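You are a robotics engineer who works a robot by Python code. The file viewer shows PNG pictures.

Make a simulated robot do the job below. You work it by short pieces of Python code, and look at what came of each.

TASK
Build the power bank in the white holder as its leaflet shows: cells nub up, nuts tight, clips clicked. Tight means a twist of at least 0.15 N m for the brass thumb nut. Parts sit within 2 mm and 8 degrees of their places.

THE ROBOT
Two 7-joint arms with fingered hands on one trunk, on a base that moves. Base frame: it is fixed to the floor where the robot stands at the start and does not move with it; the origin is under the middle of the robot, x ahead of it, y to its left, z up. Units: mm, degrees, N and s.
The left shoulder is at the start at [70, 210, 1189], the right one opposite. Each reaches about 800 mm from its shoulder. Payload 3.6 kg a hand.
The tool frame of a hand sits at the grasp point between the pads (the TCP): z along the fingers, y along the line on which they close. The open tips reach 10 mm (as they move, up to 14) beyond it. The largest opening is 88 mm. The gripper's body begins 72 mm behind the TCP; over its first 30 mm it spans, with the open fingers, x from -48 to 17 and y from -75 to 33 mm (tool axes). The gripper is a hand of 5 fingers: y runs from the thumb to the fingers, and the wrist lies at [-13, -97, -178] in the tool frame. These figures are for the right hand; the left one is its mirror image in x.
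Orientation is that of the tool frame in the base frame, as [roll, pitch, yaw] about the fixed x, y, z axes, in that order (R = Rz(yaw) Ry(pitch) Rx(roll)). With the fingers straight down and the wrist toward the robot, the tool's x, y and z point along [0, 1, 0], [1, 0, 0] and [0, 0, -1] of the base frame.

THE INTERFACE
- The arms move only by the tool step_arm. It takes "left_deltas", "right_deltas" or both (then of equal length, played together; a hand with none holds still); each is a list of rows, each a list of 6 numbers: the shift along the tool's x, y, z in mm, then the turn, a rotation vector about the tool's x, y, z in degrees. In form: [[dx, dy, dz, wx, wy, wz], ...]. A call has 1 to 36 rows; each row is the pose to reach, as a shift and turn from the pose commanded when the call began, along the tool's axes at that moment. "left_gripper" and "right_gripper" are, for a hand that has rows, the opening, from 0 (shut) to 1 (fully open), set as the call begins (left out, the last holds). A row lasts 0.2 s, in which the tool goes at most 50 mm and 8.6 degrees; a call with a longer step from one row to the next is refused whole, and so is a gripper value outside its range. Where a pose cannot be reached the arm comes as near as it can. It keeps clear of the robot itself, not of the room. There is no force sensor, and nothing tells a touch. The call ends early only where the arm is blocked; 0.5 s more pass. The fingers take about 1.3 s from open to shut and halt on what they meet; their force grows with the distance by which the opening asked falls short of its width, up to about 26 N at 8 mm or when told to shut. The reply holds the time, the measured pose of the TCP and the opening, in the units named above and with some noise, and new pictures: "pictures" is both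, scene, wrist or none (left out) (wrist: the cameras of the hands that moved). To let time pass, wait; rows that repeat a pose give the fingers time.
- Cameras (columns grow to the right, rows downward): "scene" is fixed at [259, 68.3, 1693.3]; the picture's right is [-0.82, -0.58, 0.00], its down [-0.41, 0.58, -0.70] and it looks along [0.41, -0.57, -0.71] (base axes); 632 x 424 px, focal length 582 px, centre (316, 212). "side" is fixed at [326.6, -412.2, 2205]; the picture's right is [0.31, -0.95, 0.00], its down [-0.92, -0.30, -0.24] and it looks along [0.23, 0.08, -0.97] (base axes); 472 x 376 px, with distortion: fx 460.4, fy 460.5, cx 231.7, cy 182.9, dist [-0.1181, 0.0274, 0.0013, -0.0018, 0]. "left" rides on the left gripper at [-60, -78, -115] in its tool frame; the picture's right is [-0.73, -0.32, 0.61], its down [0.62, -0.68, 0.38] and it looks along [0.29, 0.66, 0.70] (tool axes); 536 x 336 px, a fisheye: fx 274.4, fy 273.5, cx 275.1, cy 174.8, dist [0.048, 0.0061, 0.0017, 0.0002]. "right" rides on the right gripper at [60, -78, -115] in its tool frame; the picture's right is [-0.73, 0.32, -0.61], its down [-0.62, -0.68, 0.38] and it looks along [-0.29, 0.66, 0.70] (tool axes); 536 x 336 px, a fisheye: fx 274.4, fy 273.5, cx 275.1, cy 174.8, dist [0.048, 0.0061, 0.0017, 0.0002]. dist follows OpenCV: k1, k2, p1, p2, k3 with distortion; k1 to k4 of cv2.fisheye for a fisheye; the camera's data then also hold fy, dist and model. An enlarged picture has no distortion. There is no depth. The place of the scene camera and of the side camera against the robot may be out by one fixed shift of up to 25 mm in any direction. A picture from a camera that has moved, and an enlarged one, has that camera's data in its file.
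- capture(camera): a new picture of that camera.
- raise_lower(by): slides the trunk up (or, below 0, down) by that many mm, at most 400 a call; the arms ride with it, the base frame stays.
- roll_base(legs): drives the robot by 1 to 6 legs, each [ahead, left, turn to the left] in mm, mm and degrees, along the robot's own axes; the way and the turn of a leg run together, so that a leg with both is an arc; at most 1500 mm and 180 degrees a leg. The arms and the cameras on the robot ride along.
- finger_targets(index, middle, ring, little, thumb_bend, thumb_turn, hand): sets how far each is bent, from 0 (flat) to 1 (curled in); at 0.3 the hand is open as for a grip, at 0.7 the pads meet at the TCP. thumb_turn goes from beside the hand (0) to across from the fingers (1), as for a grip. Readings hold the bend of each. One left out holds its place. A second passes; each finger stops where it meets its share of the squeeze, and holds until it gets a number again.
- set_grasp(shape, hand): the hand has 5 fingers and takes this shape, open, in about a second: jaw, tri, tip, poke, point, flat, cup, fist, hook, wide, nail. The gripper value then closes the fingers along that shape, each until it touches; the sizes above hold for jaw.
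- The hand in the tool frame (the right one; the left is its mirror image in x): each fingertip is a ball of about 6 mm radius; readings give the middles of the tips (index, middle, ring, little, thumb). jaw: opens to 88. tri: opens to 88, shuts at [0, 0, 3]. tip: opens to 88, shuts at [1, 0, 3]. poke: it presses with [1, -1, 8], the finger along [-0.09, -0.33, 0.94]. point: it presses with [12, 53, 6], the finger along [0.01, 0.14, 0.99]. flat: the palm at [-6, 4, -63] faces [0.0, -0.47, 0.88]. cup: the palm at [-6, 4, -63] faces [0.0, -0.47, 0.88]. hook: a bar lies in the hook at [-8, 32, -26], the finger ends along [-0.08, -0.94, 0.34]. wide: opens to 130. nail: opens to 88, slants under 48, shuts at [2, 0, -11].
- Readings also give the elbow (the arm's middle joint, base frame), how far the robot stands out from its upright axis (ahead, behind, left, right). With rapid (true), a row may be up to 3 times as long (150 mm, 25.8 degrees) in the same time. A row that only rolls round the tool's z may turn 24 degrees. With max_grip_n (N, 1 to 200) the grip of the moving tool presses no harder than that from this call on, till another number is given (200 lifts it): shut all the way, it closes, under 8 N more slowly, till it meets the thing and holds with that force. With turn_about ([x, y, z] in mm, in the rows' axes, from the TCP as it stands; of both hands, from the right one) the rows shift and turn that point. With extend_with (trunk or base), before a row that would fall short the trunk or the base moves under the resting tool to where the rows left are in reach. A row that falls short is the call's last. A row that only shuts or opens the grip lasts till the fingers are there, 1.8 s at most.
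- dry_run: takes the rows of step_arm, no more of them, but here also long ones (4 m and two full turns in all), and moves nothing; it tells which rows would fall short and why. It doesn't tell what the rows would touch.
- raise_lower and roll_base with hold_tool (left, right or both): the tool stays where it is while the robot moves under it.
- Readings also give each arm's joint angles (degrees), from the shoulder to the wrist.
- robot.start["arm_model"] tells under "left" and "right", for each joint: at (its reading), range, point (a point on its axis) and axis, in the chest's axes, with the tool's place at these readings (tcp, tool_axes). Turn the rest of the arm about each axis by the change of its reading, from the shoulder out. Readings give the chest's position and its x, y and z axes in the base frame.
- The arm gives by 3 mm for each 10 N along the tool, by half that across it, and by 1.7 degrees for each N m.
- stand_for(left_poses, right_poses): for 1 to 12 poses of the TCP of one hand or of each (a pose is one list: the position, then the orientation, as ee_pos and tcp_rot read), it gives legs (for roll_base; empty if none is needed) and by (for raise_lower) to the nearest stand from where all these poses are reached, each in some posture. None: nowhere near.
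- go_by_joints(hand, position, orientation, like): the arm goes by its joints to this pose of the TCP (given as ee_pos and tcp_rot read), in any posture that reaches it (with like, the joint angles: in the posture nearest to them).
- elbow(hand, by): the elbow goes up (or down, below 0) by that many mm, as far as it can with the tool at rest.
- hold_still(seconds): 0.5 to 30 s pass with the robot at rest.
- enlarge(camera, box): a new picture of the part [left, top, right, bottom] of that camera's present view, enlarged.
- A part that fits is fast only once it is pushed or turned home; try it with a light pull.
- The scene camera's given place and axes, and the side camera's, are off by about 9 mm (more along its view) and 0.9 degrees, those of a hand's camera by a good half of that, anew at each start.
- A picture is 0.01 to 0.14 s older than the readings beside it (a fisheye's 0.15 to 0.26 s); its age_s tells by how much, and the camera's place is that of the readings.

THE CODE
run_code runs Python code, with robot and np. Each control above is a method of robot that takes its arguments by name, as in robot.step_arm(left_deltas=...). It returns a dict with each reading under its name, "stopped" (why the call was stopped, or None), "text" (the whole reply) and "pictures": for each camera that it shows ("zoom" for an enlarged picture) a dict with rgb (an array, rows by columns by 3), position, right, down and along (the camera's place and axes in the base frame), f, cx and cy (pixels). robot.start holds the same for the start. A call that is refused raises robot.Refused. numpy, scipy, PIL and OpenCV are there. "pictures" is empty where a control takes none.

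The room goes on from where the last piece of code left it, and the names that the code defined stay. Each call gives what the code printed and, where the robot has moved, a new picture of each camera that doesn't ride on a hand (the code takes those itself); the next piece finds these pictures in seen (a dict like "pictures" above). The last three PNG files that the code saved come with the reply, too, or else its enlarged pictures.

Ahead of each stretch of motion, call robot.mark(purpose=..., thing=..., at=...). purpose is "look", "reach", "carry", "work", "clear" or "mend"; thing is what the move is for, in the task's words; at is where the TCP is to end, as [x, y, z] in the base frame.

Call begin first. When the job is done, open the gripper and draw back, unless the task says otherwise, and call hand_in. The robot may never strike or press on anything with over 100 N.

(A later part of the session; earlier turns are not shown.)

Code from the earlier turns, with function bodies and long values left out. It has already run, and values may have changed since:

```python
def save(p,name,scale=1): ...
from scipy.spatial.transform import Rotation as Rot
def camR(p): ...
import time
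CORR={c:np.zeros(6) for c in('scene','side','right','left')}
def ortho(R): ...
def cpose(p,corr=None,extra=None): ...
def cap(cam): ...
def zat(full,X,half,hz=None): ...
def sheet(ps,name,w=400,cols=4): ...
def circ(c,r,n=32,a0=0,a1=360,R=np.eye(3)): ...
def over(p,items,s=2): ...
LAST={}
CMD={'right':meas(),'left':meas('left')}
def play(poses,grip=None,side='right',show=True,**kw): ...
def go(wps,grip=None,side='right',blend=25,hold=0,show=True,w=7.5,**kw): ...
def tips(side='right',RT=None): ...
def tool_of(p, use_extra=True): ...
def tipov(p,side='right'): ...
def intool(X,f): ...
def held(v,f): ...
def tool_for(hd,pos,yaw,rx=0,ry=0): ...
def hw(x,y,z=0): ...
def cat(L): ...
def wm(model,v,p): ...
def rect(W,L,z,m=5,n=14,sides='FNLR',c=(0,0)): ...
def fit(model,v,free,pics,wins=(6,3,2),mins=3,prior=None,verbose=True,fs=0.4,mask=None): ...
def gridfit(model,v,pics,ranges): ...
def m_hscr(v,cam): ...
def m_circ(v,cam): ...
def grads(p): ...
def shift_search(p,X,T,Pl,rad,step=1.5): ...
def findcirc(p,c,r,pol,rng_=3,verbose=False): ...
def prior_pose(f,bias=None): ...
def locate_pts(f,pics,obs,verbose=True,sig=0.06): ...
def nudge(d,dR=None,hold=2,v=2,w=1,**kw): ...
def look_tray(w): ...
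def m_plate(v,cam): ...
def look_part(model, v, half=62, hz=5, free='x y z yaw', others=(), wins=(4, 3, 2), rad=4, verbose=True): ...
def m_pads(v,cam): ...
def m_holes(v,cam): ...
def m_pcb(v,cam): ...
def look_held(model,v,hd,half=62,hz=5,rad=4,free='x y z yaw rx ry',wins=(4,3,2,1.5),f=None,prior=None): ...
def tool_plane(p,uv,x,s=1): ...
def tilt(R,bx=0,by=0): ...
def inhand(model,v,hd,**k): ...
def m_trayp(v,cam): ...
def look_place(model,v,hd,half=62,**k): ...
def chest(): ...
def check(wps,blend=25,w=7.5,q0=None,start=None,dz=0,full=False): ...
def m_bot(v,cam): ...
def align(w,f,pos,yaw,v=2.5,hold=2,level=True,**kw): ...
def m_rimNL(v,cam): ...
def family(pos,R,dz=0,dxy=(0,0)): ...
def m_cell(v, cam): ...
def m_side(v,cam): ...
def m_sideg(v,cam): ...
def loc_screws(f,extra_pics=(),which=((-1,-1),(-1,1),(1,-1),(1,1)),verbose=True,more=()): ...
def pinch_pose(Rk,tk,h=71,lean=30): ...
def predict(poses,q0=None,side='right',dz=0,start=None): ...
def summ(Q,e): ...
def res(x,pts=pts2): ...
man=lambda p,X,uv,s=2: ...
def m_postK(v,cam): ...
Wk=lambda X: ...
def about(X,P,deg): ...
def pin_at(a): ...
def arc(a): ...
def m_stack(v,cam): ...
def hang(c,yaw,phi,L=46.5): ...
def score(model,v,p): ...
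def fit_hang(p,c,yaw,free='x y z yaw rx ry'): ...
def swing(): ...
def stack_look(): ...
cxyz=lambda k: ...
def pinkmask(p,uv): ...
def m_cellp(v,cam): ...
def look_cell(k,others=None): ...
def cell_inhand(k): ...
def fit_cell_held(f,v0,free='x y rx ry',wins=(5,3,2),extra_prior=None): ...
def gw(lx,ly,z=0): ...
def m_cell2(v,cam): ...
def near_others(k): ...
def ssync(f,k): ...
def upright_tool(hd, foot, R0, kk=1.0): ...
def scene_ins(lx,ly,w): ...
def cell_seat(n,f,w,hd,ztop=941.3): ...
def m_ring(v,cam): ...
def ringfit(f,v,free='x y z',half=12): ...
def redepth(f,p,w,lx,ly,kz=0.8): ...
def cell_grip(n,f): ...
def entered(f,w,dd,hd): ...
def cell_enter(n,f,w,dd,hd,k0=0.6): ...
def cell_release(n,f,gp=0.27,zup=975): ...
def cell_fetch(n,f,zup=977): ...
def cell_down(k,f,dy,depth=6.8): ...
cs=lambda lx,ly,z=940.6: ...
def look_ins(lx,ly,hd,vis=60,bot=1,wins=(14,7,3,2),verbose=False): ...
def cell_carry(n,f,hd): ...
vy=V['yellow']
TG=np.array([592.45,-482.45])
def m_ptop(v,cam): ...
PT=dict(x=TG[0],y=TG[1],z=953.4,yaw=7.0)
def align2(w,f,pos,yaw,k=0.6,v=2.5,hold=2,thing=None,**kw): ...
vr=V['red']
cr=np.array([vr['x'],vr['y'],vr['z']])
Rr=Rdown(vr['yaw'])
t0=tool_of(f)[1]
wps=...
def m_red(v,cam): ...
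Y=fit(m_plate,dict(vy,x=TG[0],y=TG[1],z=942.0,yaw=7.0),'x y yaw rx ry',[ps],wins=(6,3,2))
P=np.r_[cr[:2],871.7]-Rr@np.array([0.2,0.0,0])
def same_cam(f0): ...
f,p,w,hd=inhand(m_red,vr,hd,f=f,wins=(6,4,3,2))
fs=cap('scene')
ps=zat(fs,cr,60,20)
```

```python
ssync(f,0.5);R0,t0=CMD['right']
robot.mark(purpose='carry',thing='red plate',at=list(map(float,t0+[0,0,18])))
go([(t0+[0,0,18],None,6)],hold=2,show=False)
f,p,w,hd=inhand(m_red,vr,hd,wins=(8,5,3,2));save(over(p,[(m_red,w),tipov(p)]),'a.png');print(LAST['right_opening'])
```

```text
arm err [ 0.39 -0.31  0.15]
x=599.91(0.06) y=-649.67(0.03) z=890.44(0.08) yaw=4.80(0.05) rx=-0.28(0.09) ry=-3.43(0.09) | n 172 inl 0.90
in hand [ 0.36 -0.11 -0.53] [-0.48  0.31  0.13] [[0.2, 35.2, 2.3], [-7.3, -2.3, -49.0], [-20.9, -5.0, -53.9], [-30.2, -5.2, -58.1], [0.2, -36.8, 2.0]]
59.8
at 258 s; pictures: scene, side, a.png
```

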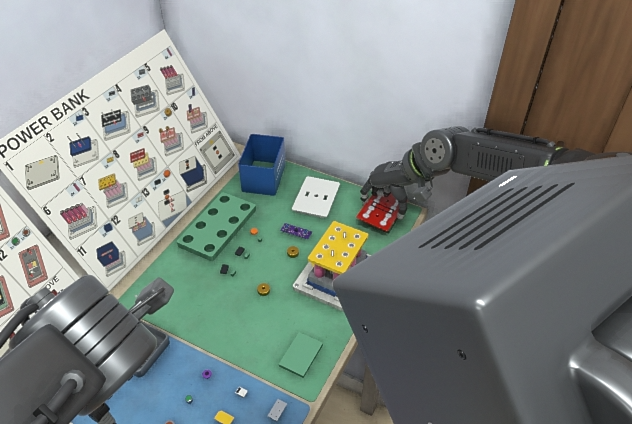

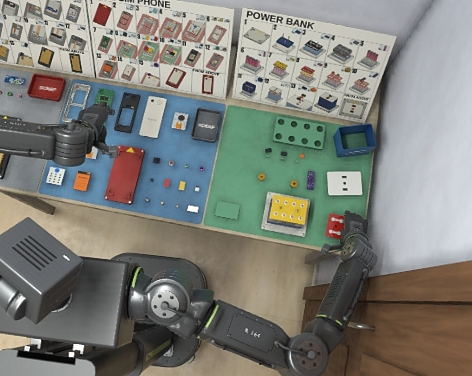

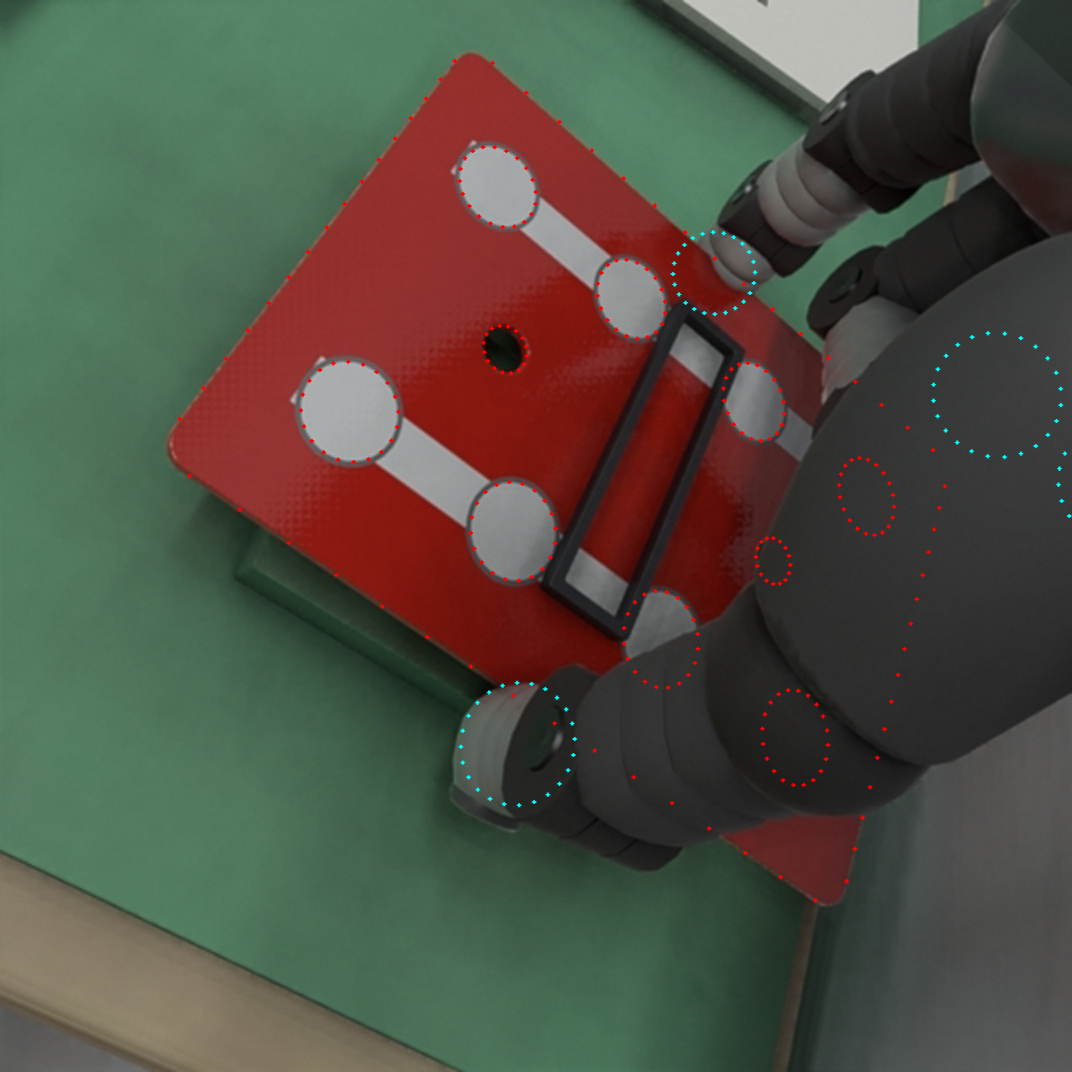

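```python
R0,t0=CMD['right'];TG=np.array([592.6,-482.45])
P,Rg=tool_for(hd,np.r_[TG,961.0],7.0)
wps=[(t0+[0,6,48],None,20),(np.r_[P[:2],978]+[6,-112,0],Rg,28),(P+[0,-6,13],Rg,28),(P,Rg,8)]
Q=check(wps,blend=18);assert np.abs(Q[:,5]).min()>18
robot.mark(purpose='carry',thing='red plate',at=list(map(float,P)))
go(wps,blend=18,hold=2)
f,p,w=look_place(m_red,vr,hd,wins=(8,5,3,2));h2=held(w,f);print(h2[1]-hd[1],np.degrees(Rot.from_matrix(h2[0]@hd[0].T).as_rotvec()));hd=h2
save(over(p,[(m_red,w),(m_ptop,PT)]),'a.png')
```

```text
rows 12 min|q6| 36 max step 7 margin 19 err 0.0 end q [  98.  117. -111.  125.   69.  -48.   19.] elbow [ 230. -583. 1195.]
t 261.4 stop None pos [592.8, -482.3, 959.3] rot [-176.8, -0.2, 97.0] open 55.2 q [99.6, 117.5, -112.2, 125.0, 68.0, -48.8, 18.9] elbow [228.7, -583.3, 1194.5] chest z 1224.5
   off cmd [ 0.08  0.49 -1.16] [0.07 0.1  0.  ]
(-1, -1) r 3.02 q 0.94; (-1, 1) r 2.87 q 0.79; (1, -1) r 2.74 q 0.12; (1, 1) r 3.01 q 1.00; pts 3 max res 0.09 tool [ 592.8  -482.58  959.44] [-176.75   -0.26   96.94] vs reading [-0.   -0.28  0.14]
x=593.59(0.06) y=-482.03(0.03) z=964.13(0.08) yaw=7.15(0.04) rx=-0.94(0.11) ry=-7.27(0.12) | n 163 inl 0.90
[ 0.11  0.69 -4.19] [-7.41 -1.08 -0.12]
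at 261 s; pictures: scene, side, a.png
```

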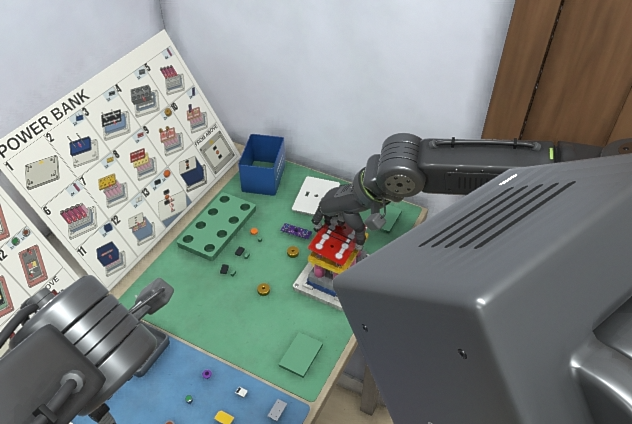

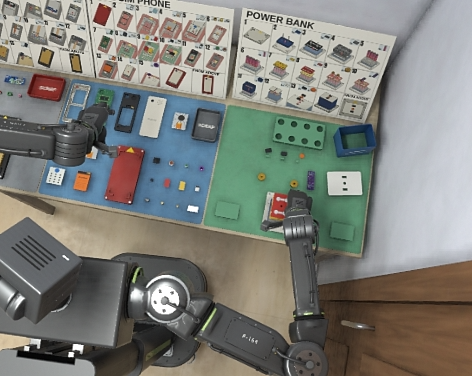

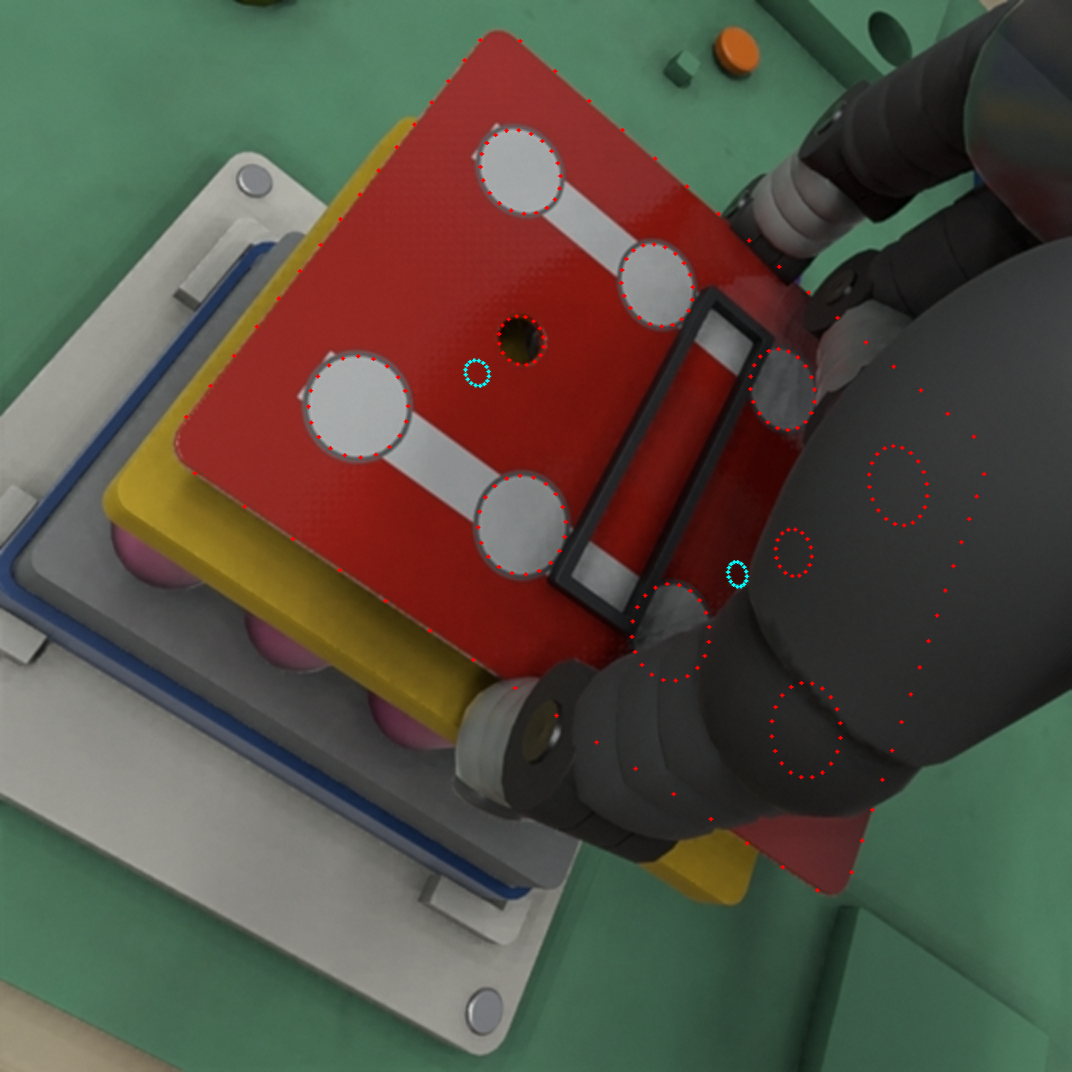

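```python
print(LAST['right_fingertips'],tips(RT=tool_of(f))[[0,4]])
fs=cap('scene');ps=zat(fs,gw(0,0,62),55,15);save(over(ps,[(m_red,w),(m_ptop,PT)]),'a.png')
pz=zat(fs,gw(32,0,62),18,12);save(pz,'b.png',1.5)
print({k:v for k,v in LAST.items() if 'right' in k and ('bend' in k or 'finger' in k)})
```

```text
[[-0.2, 32.4, 3.1], [-6.8, -2.8, -48.3], [-21.1, -4.2, -54.3], [-31.1, -4.8, -57.4], [0.5, -35.9, 2.8]] [[ 624.76 -478.87  954.51]
 [ 557.   -486.43  958.68]]
{'right_bend': [0.45, 1.0, 1.0, 1.0, 0.43, 1.0], 'right_fingertips': [[-0.2, 32.4, 3.1], [-6.8, -2.8, -48.3], [-21.1, -4.2, -54.3], [-31.1, -4.8, -57.4], [0.5, -35.9, 2.8]]}
at 261 s; pictures: a.png, b.png
```

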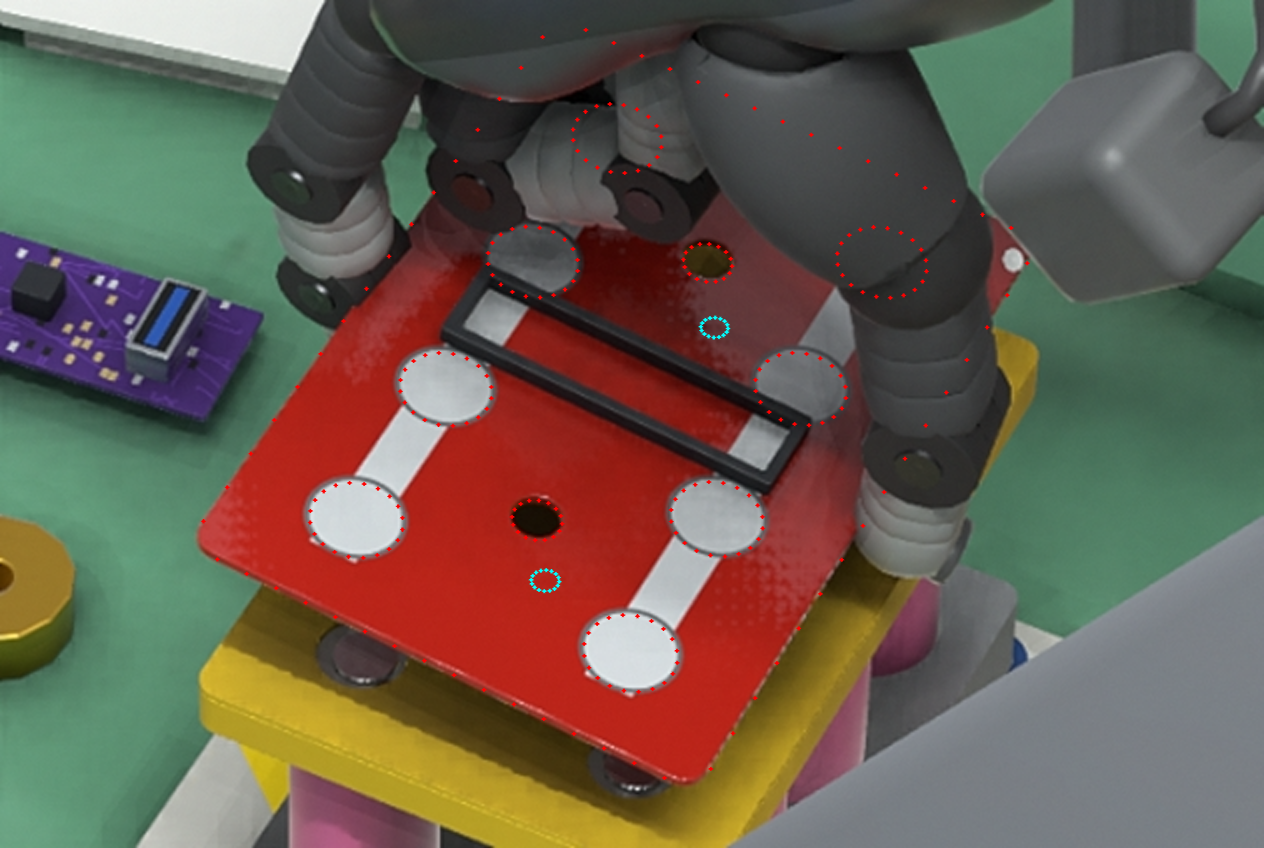

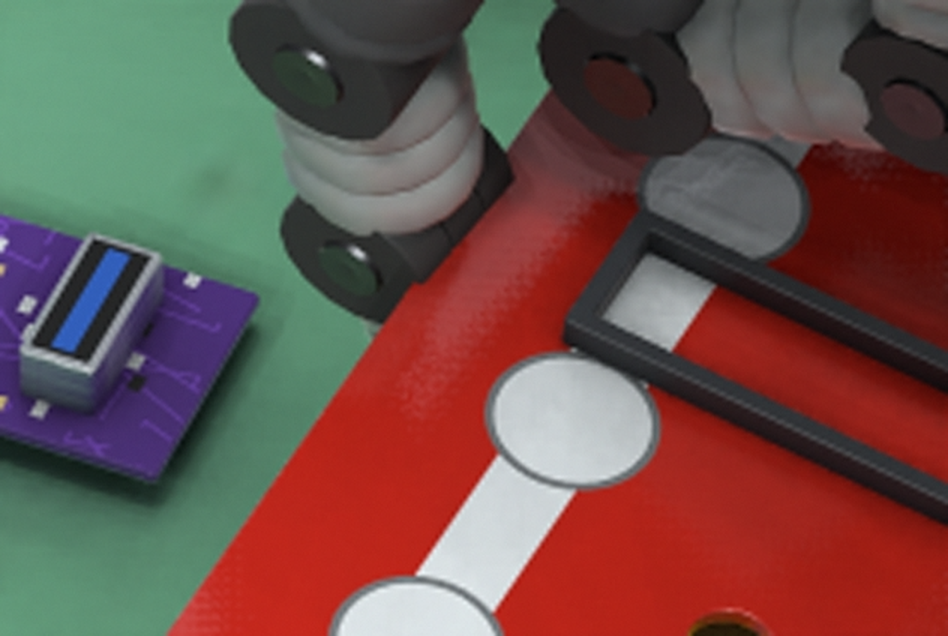

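```python
TG=np.array([592.3,-482.47]);hd=held(w,f);ssync(f,0.6)
P,Rg=tool_for(hd,np.r_[TG,957.0],7.0,0,-10.0)
robot.mark(purpose='carry',thing='red plate',at=list(map(float,P)))
go([(P,Rg,3)],hold=2,w=1.5,show=False)
f,p,w=look_place(m_red,vr,hd,wins=(8,5,3,2));h2=held(w,f);print(h2[1]-hd[1],np.degrees(Rot.from_matrix(h2[0]@hd[0].T).as_rotvec()));hd=h2
print(LAST['right_opening'],LAST['right_fingertips'],tips(RT=tool_of(f))[[0,4]])
save(over(p,[(m_red,w),(m_ptop,PT)]),'a.png')
pz=zat(f,hw(0,23,82),9,3);pz['extra']=f['extra'];save(over(pz,[(m_red,w),(m_ptop,PT)]),'b.png')
```

```text
arm err [ 0.08  0.21 -1.02]
(-1, -1) r 3.04 q 0.92; (-1, 1) r 2.90 q 0.79; (1, -1) r 3.17 q 0.15; (1, 1) r 3.03 q 1.00; pts 3 max res 0.08 tool [ 591.32 -482.8   952.16] [-179.5    -0.97   96.96] vs reading [-0.08 -0.1  -0.44]
x=592.00(0.06) y=-482.30(0.03) z=957.00(0.08) yaw=7.15(0.05) rx=-0.35(0.11) ry=-10.04(0.12) | n 164 inl 0.90
[ 0.02  0.11 -0.11] [-0.02 -0.12 -0.09]
55.2 [[-0.2, 32.4, 3.1], [-6.3, -2.1, -47.4], [-20.7, -4.1, -53.4], [-30.4, -5.4, -58.3], [0.0, -36.0, 2.3]] [[ 623.47 -479.02  948.77]
 [ 555.56 -487.13  950.17]]
at 263 s; pictures: scene, side, a.png, b.png
```

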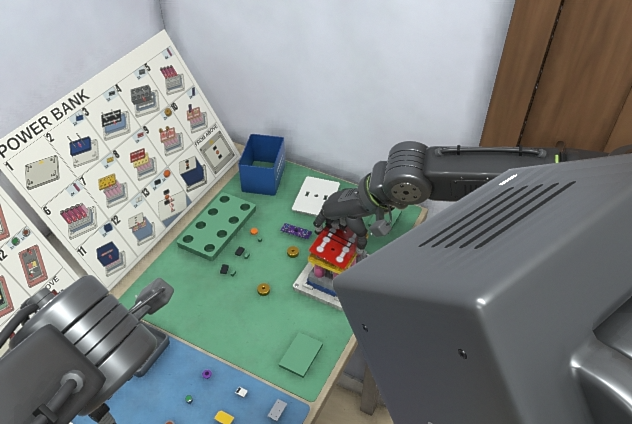

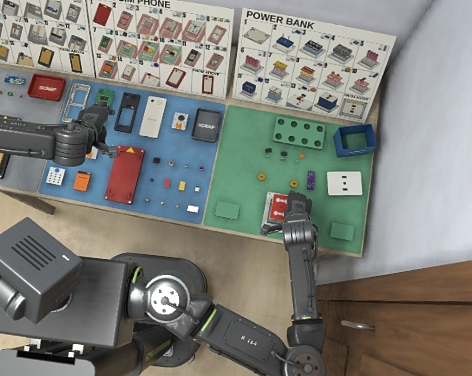

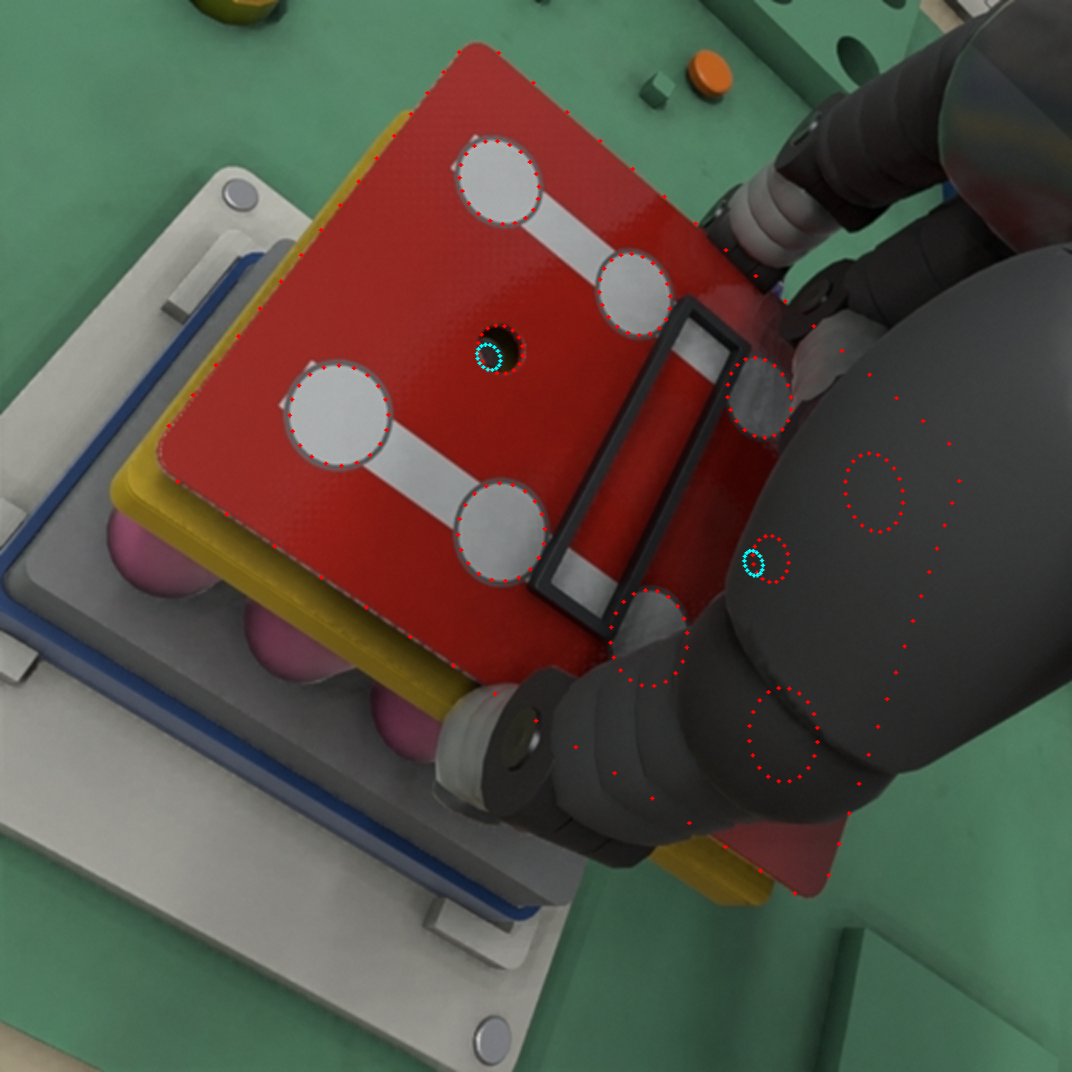

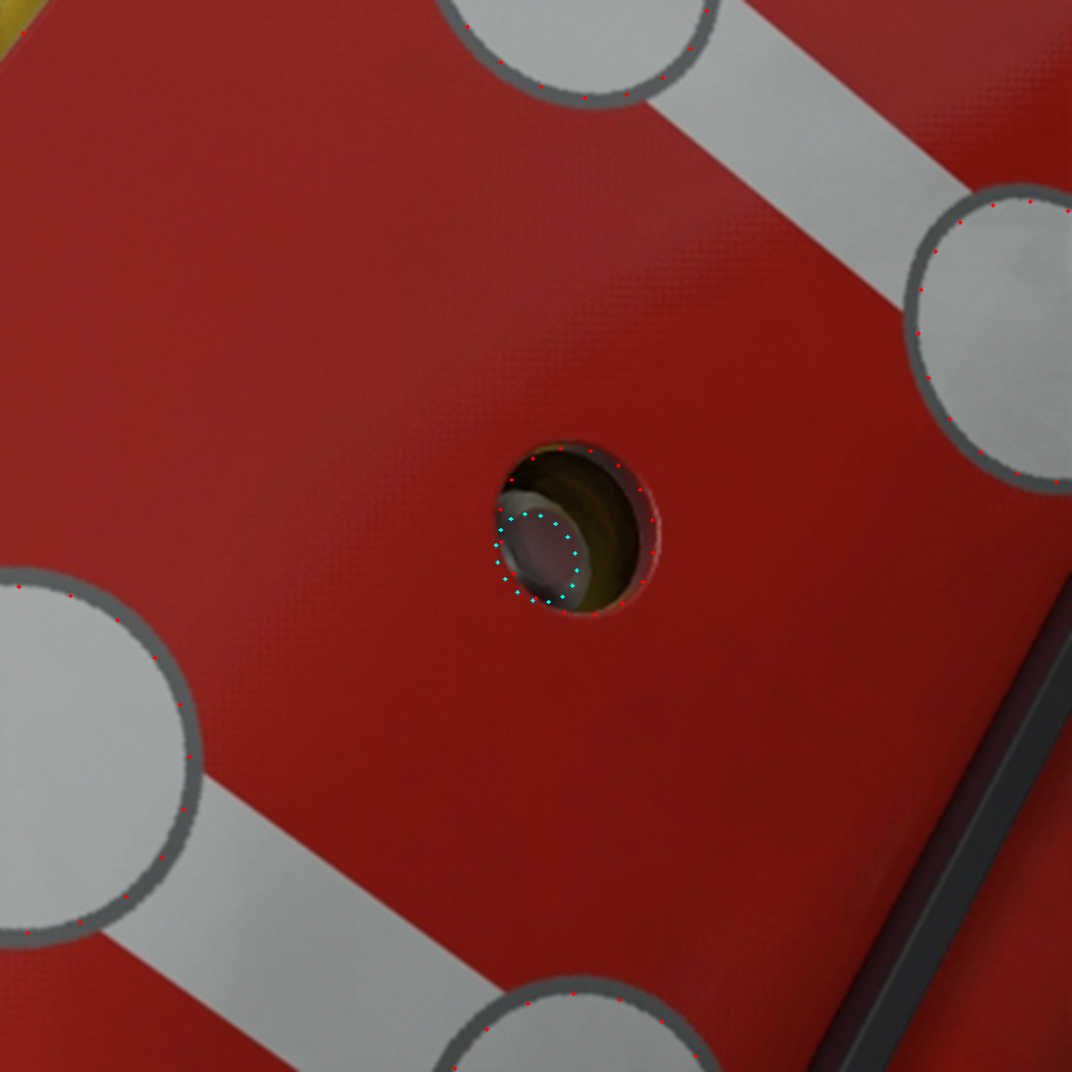

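```python
t_=tool_of(f)[1];ssync(f,0.8);R0,t0=CMD['right'];P=t_+[0.35,-0.1,-3.6]
robot.mark(purpose='carry',thing='red plate',at=list(map(float,P)))
go([(P,None,1.3)],hold=2,show=False)
f,p,w=look_place(m_red,vr,hd,wins=(8,5,3,2));h2=held(w,f);print(h2[1]-hd[1],np.degrees(Rot.from_matrix(h2[0]@hd[0].T).as_rotvec()));hd=h2
print(LAST['right_opening'],LAST['right_fingertips'],tips(RT=tool_of(f))[[0,4]])
pz=zat(f,hw(0,23,82),9,3);pz['extra']=f['extra'];save(over(pz,[(m_red,w),(m_ptop,PT)]),'b.png')
fs=cap('scene');ps=zat(fs,gw(0,0,58),45,12);save(over(ps,[(m_ptop,PT)]),'a.png')
```

```text
arm err [-0.41  0.11 -0.11]
(-1, -1) r 3.02 q 0.85; (-1, 1) r 2.88 q 0.73; (1, -1) r 2.63 q 0.23; (1, 1) r 3.02 q 0.98; pts 3 max res 0.08 tool [ 591.93 -483.22  948.82] [-179.57   -0.95   96.96] vs reading [ 0.13 -0.62 -0.58]
x=592.47(0.07) y=-483.11(0.03) z=953.18(0.08) yaw=7.13(0.05) rx=0.32(0.12) ry=-9.79(0.12) | n 158 inl 0.92
[-0.38 -0.18  0.48] [ 0.32  0.67 -0.1 ]
57.7 [[-0.2, 32.4, 3.1], [-6.9, -2.2, -45.8], [-20.7, -5.0, -51.7], [-31.1, -4.8, -55.6], [0.0, -35.9, 3.4]] [[ 624.08 -479.44  945.47]
 [ 556.26 -487.52  945.69]]
at 265 s; pictures: scene, side, b.png, a.png
```

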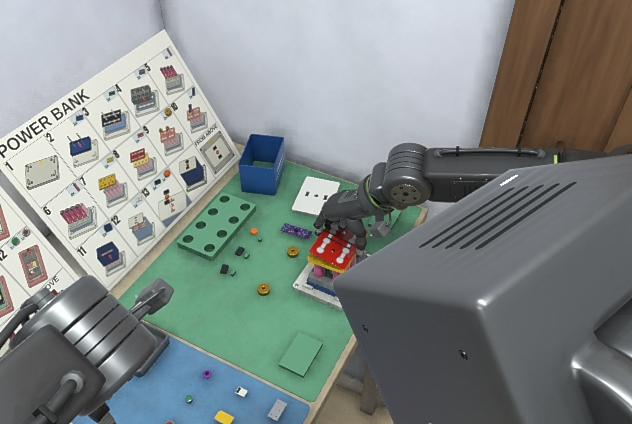

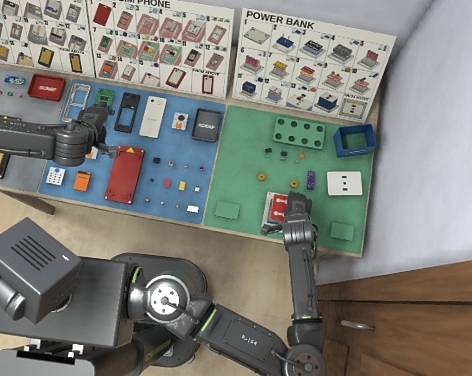

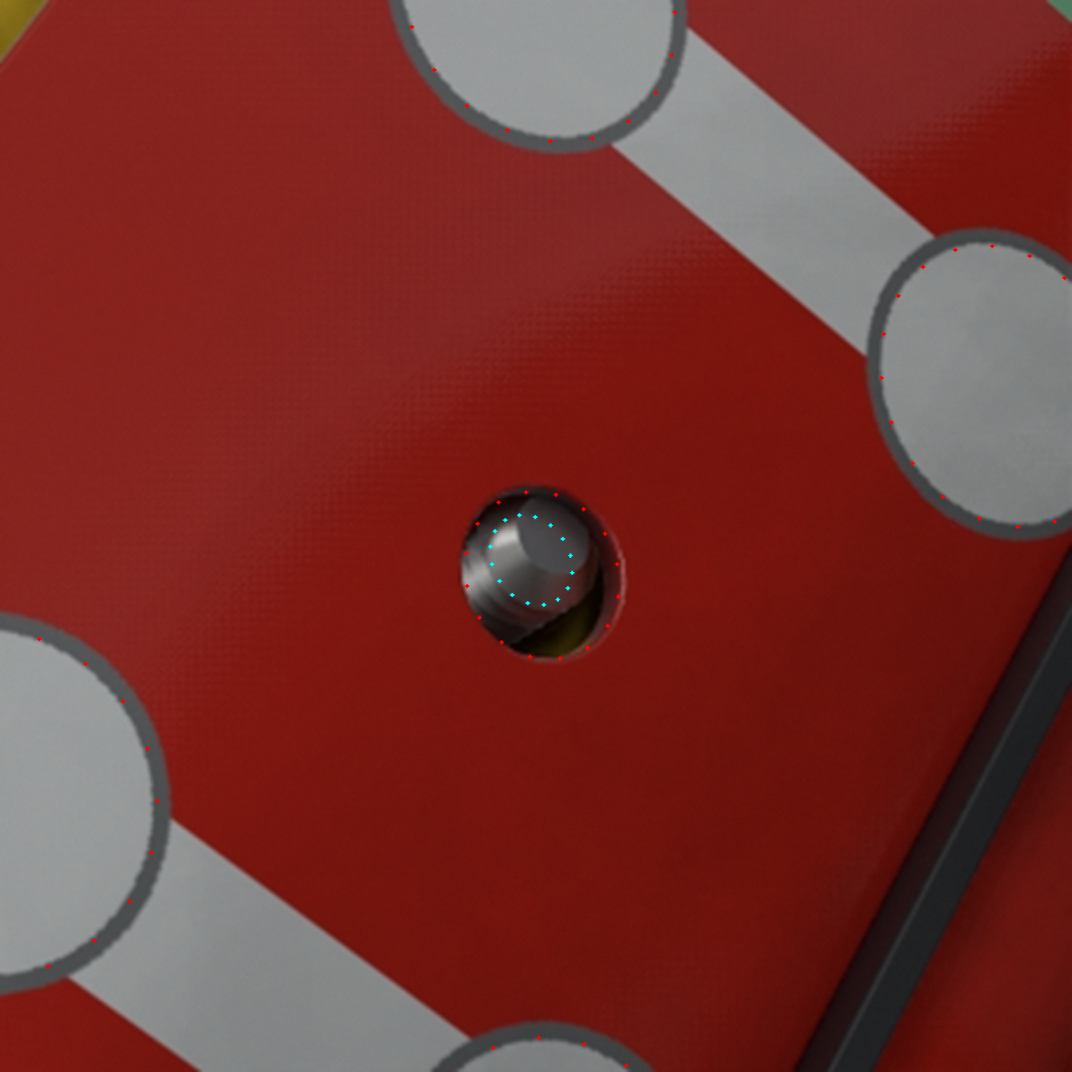

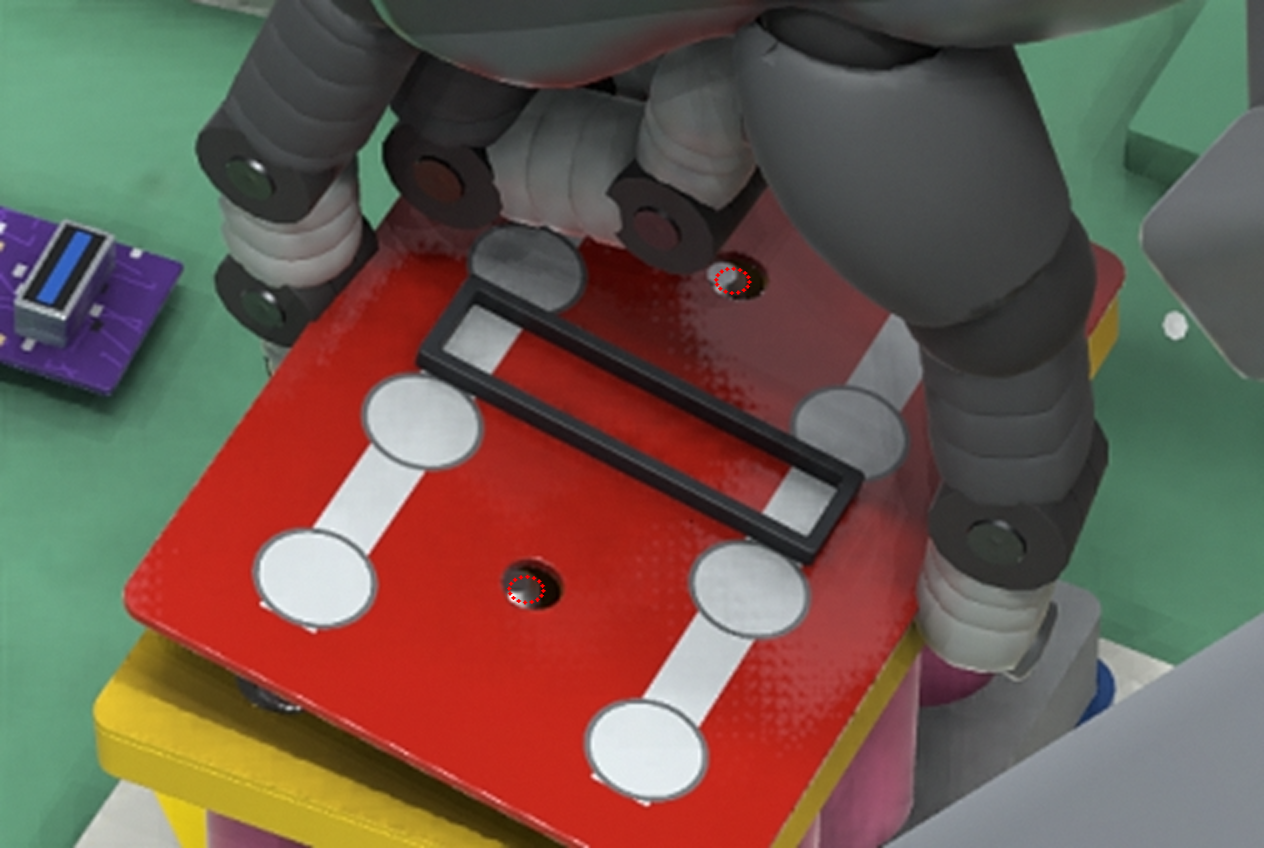

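```python
robot.mark(purpose='clear',thing='red plate',at=list(map(float,CMD['right'][1])))
play([CMD['right']],grip=0.92)
time.sleep(0.3);f=cap('right');obs=loc_screws(f,which=((-1,-1),(-1,1),(1,1)))
p=zat(f,hw(0,0,72),62,5);p['extra']=f['extra']
RD=gridfit(m_red,dict(vr,x=592.5,y=-482.45,z=943.8,yaw=7.0,rx=0,ry=0),[p],{'z':np.arange(-2,4,0.5)})
RD=fit(m_red,RD,'x y z yaw rx ry',[p],wins=(6,4,3,2));save(over(p,[(m_red,RD),(m_ptop,PT)]),'a.png')
fs=cap('scene');ps=zat(fs,gw(0,0,48),58,14);save(ps,'b.png',2)
```

```text
t 266.6 stop None pos [591.8, -482.7, 949.0] rot [-179.6, -0.8, 97.0] open 80.2 q [99.5, 119.0, -115.1, 124.9, 65.8, -43.5, 18.9] elbow [222.4, -581.1, 1194.3] chest z 1224.5
   off cmd [0.13 0.2  0.44] [-0.2  -0.13  0.04]
(-1, -1) r 3.03 q 0.88; (-1, 1) r 2.89 q 0.73; (1, 1) r 3.02 q 1.00; pts 3 max res 0.09 tool [ 592.03 -483.26  948.47] [-179.51   -0.94   96.95] vs reading [ 0.23 -0.56 -0.53]
x=592.63(0.07) y=-482.82(0.03) z=942.79(0.09) yaw=7.04(0.05) rx=0.05(0.10) ry=-0.34(0.09) | n 170 inl 0.86
at 267 s; pictures: scene, side, a.png, b.png
```

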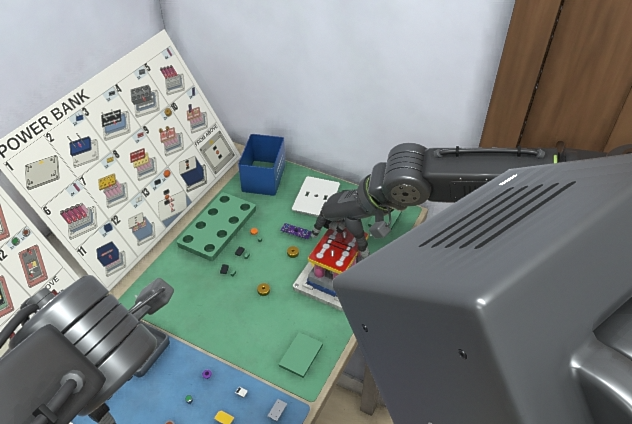

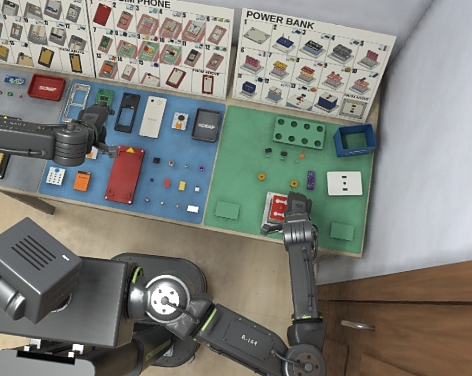

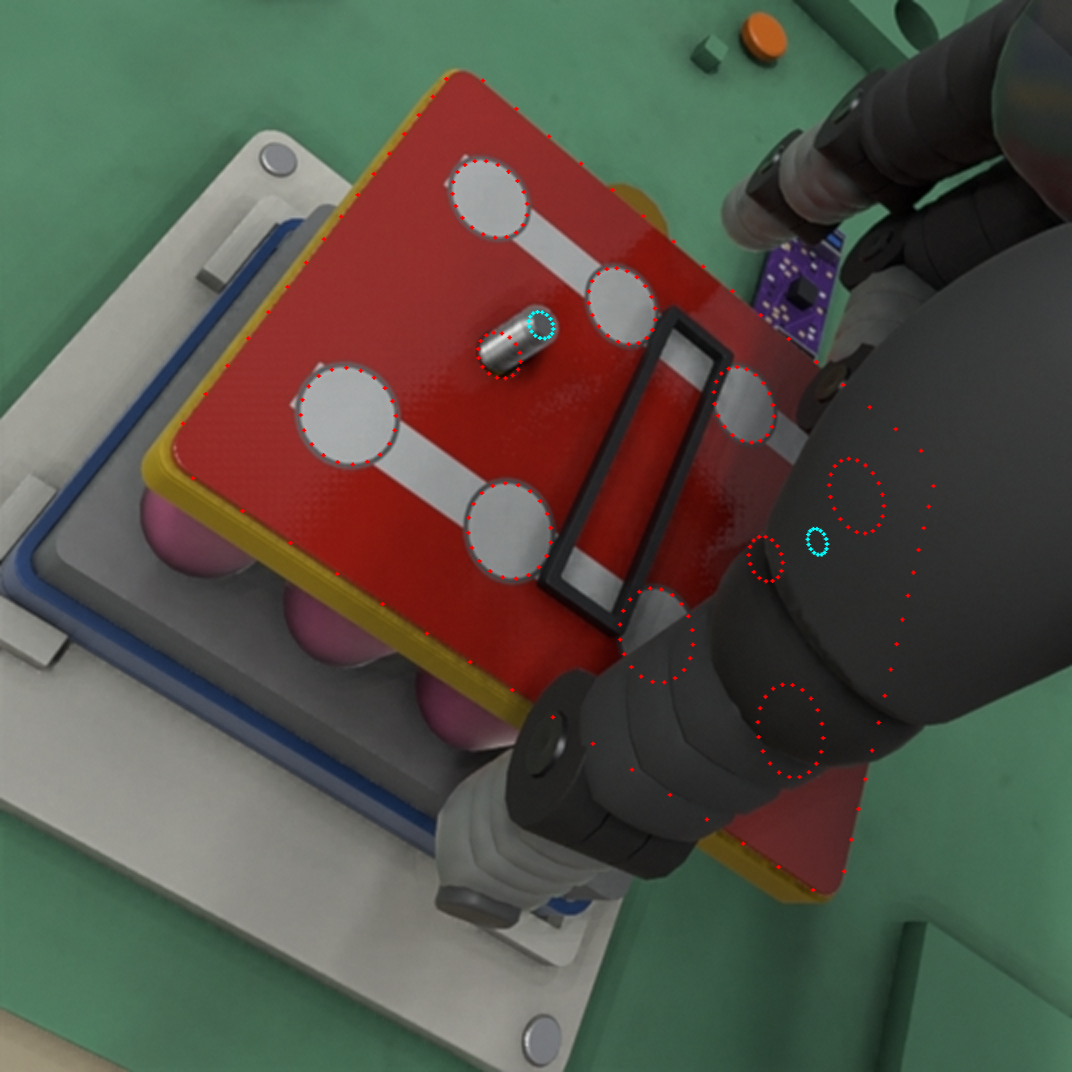

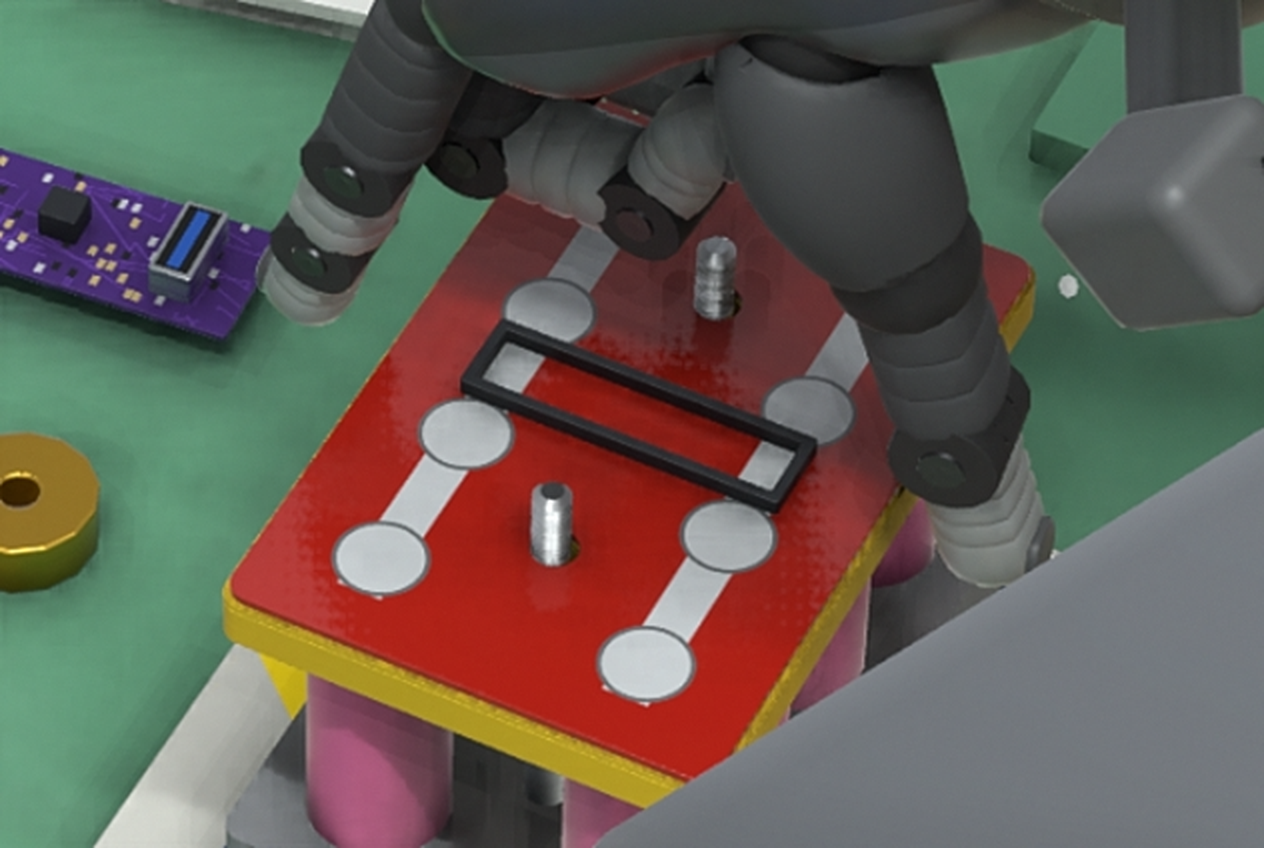

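```python
def m_frame(v,cam):
    return cat([rect(v['Wo'],v['Lo'],v['h'],m=1,n=14),rect(v['Wi'],v['Li'],v['h'],m=1,n=10)])
def m_frameb(v,cam):
    sd=('N' if cam[0]<0 else 'F')+('L' if cam[1]>0 else 'R');si=('F' if cam[0]<0 else 'N')+('R' if cam[1]>0 else 'L')
    return cat([m_frame(v,cam),rect(v['Wo'],v['Lo'],0,m=1,n=14,sides=sd),rect(v['Wi'],v['Li'],0,m=2,n=10,sides=si)])
pf=zat(f,hw(0,0,72),27,3);pf['extra']=f['extra']
FR=dict(RD,Wo=47,Lo=12,Wi=43,Li=8,h=2.2)
FR=fit(m_frameb,FR,'Wo Lo Wi Li h',[pf],wins=(8,5,3,2));save(over(pf,[(m_frameb,FR)]),'a.png')
def m_nut(v,cam):
    # origin at the middle of the top face
    a=np.degrees(np.arctan2(cam[1],cam[0]));L=[circ((0,0,0),v['rh'],24),circ((0,0,0),v['rt'],48)]
    if v.get('bot',1): L+=[circ((0,0,-v['h']),v['rb'],24,a-70,a+70)]
    return cat(L)
fs=cap('scene');NUT={}
ims=[]
for k,c in(('n1',(683,-381)),('n2',(692,-481))):
    q=zat(fs,[c[0],c[1],868],16,6);v=dict(x=c[0],y=c[1],z=871.3,rh=2.6,rt=10.6,rb=10.6,h=9)
    v=gridfit(m_nut,v,[q],{'x':np.arange(-4,4.1,0.5),'y':np.arange(-4,4.1,0.5)});v=fit(m_nut,v,'x y rh rt rb',[q],wins=(5,3,2));NUT[k]=v;ims.append(over(q,[(m_nut,v)]))
sheet(ims,'b.png',w=900,cols=2)
```

```text
Wo=46.04(0.03) Lo=11.95(0.02) Wi=43.67(0.04) Li=8.85(0.03) h=2.54(0.02) | n 103 inl 0.78
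x=678.86(0.01) y=-381.50(0.01) rh=2.85(0.01) rt=10.76(0.01) rb=10.44(0.02) | n 94 inl 0.73
x=688.06(0.02) y=-479.49(0.02) rh=2.84(0.02) rt=10.79(0.02) rb=10.41(0.03) | n 94 inl 0.72
at 267 s; pictures: a.png, b.png
```

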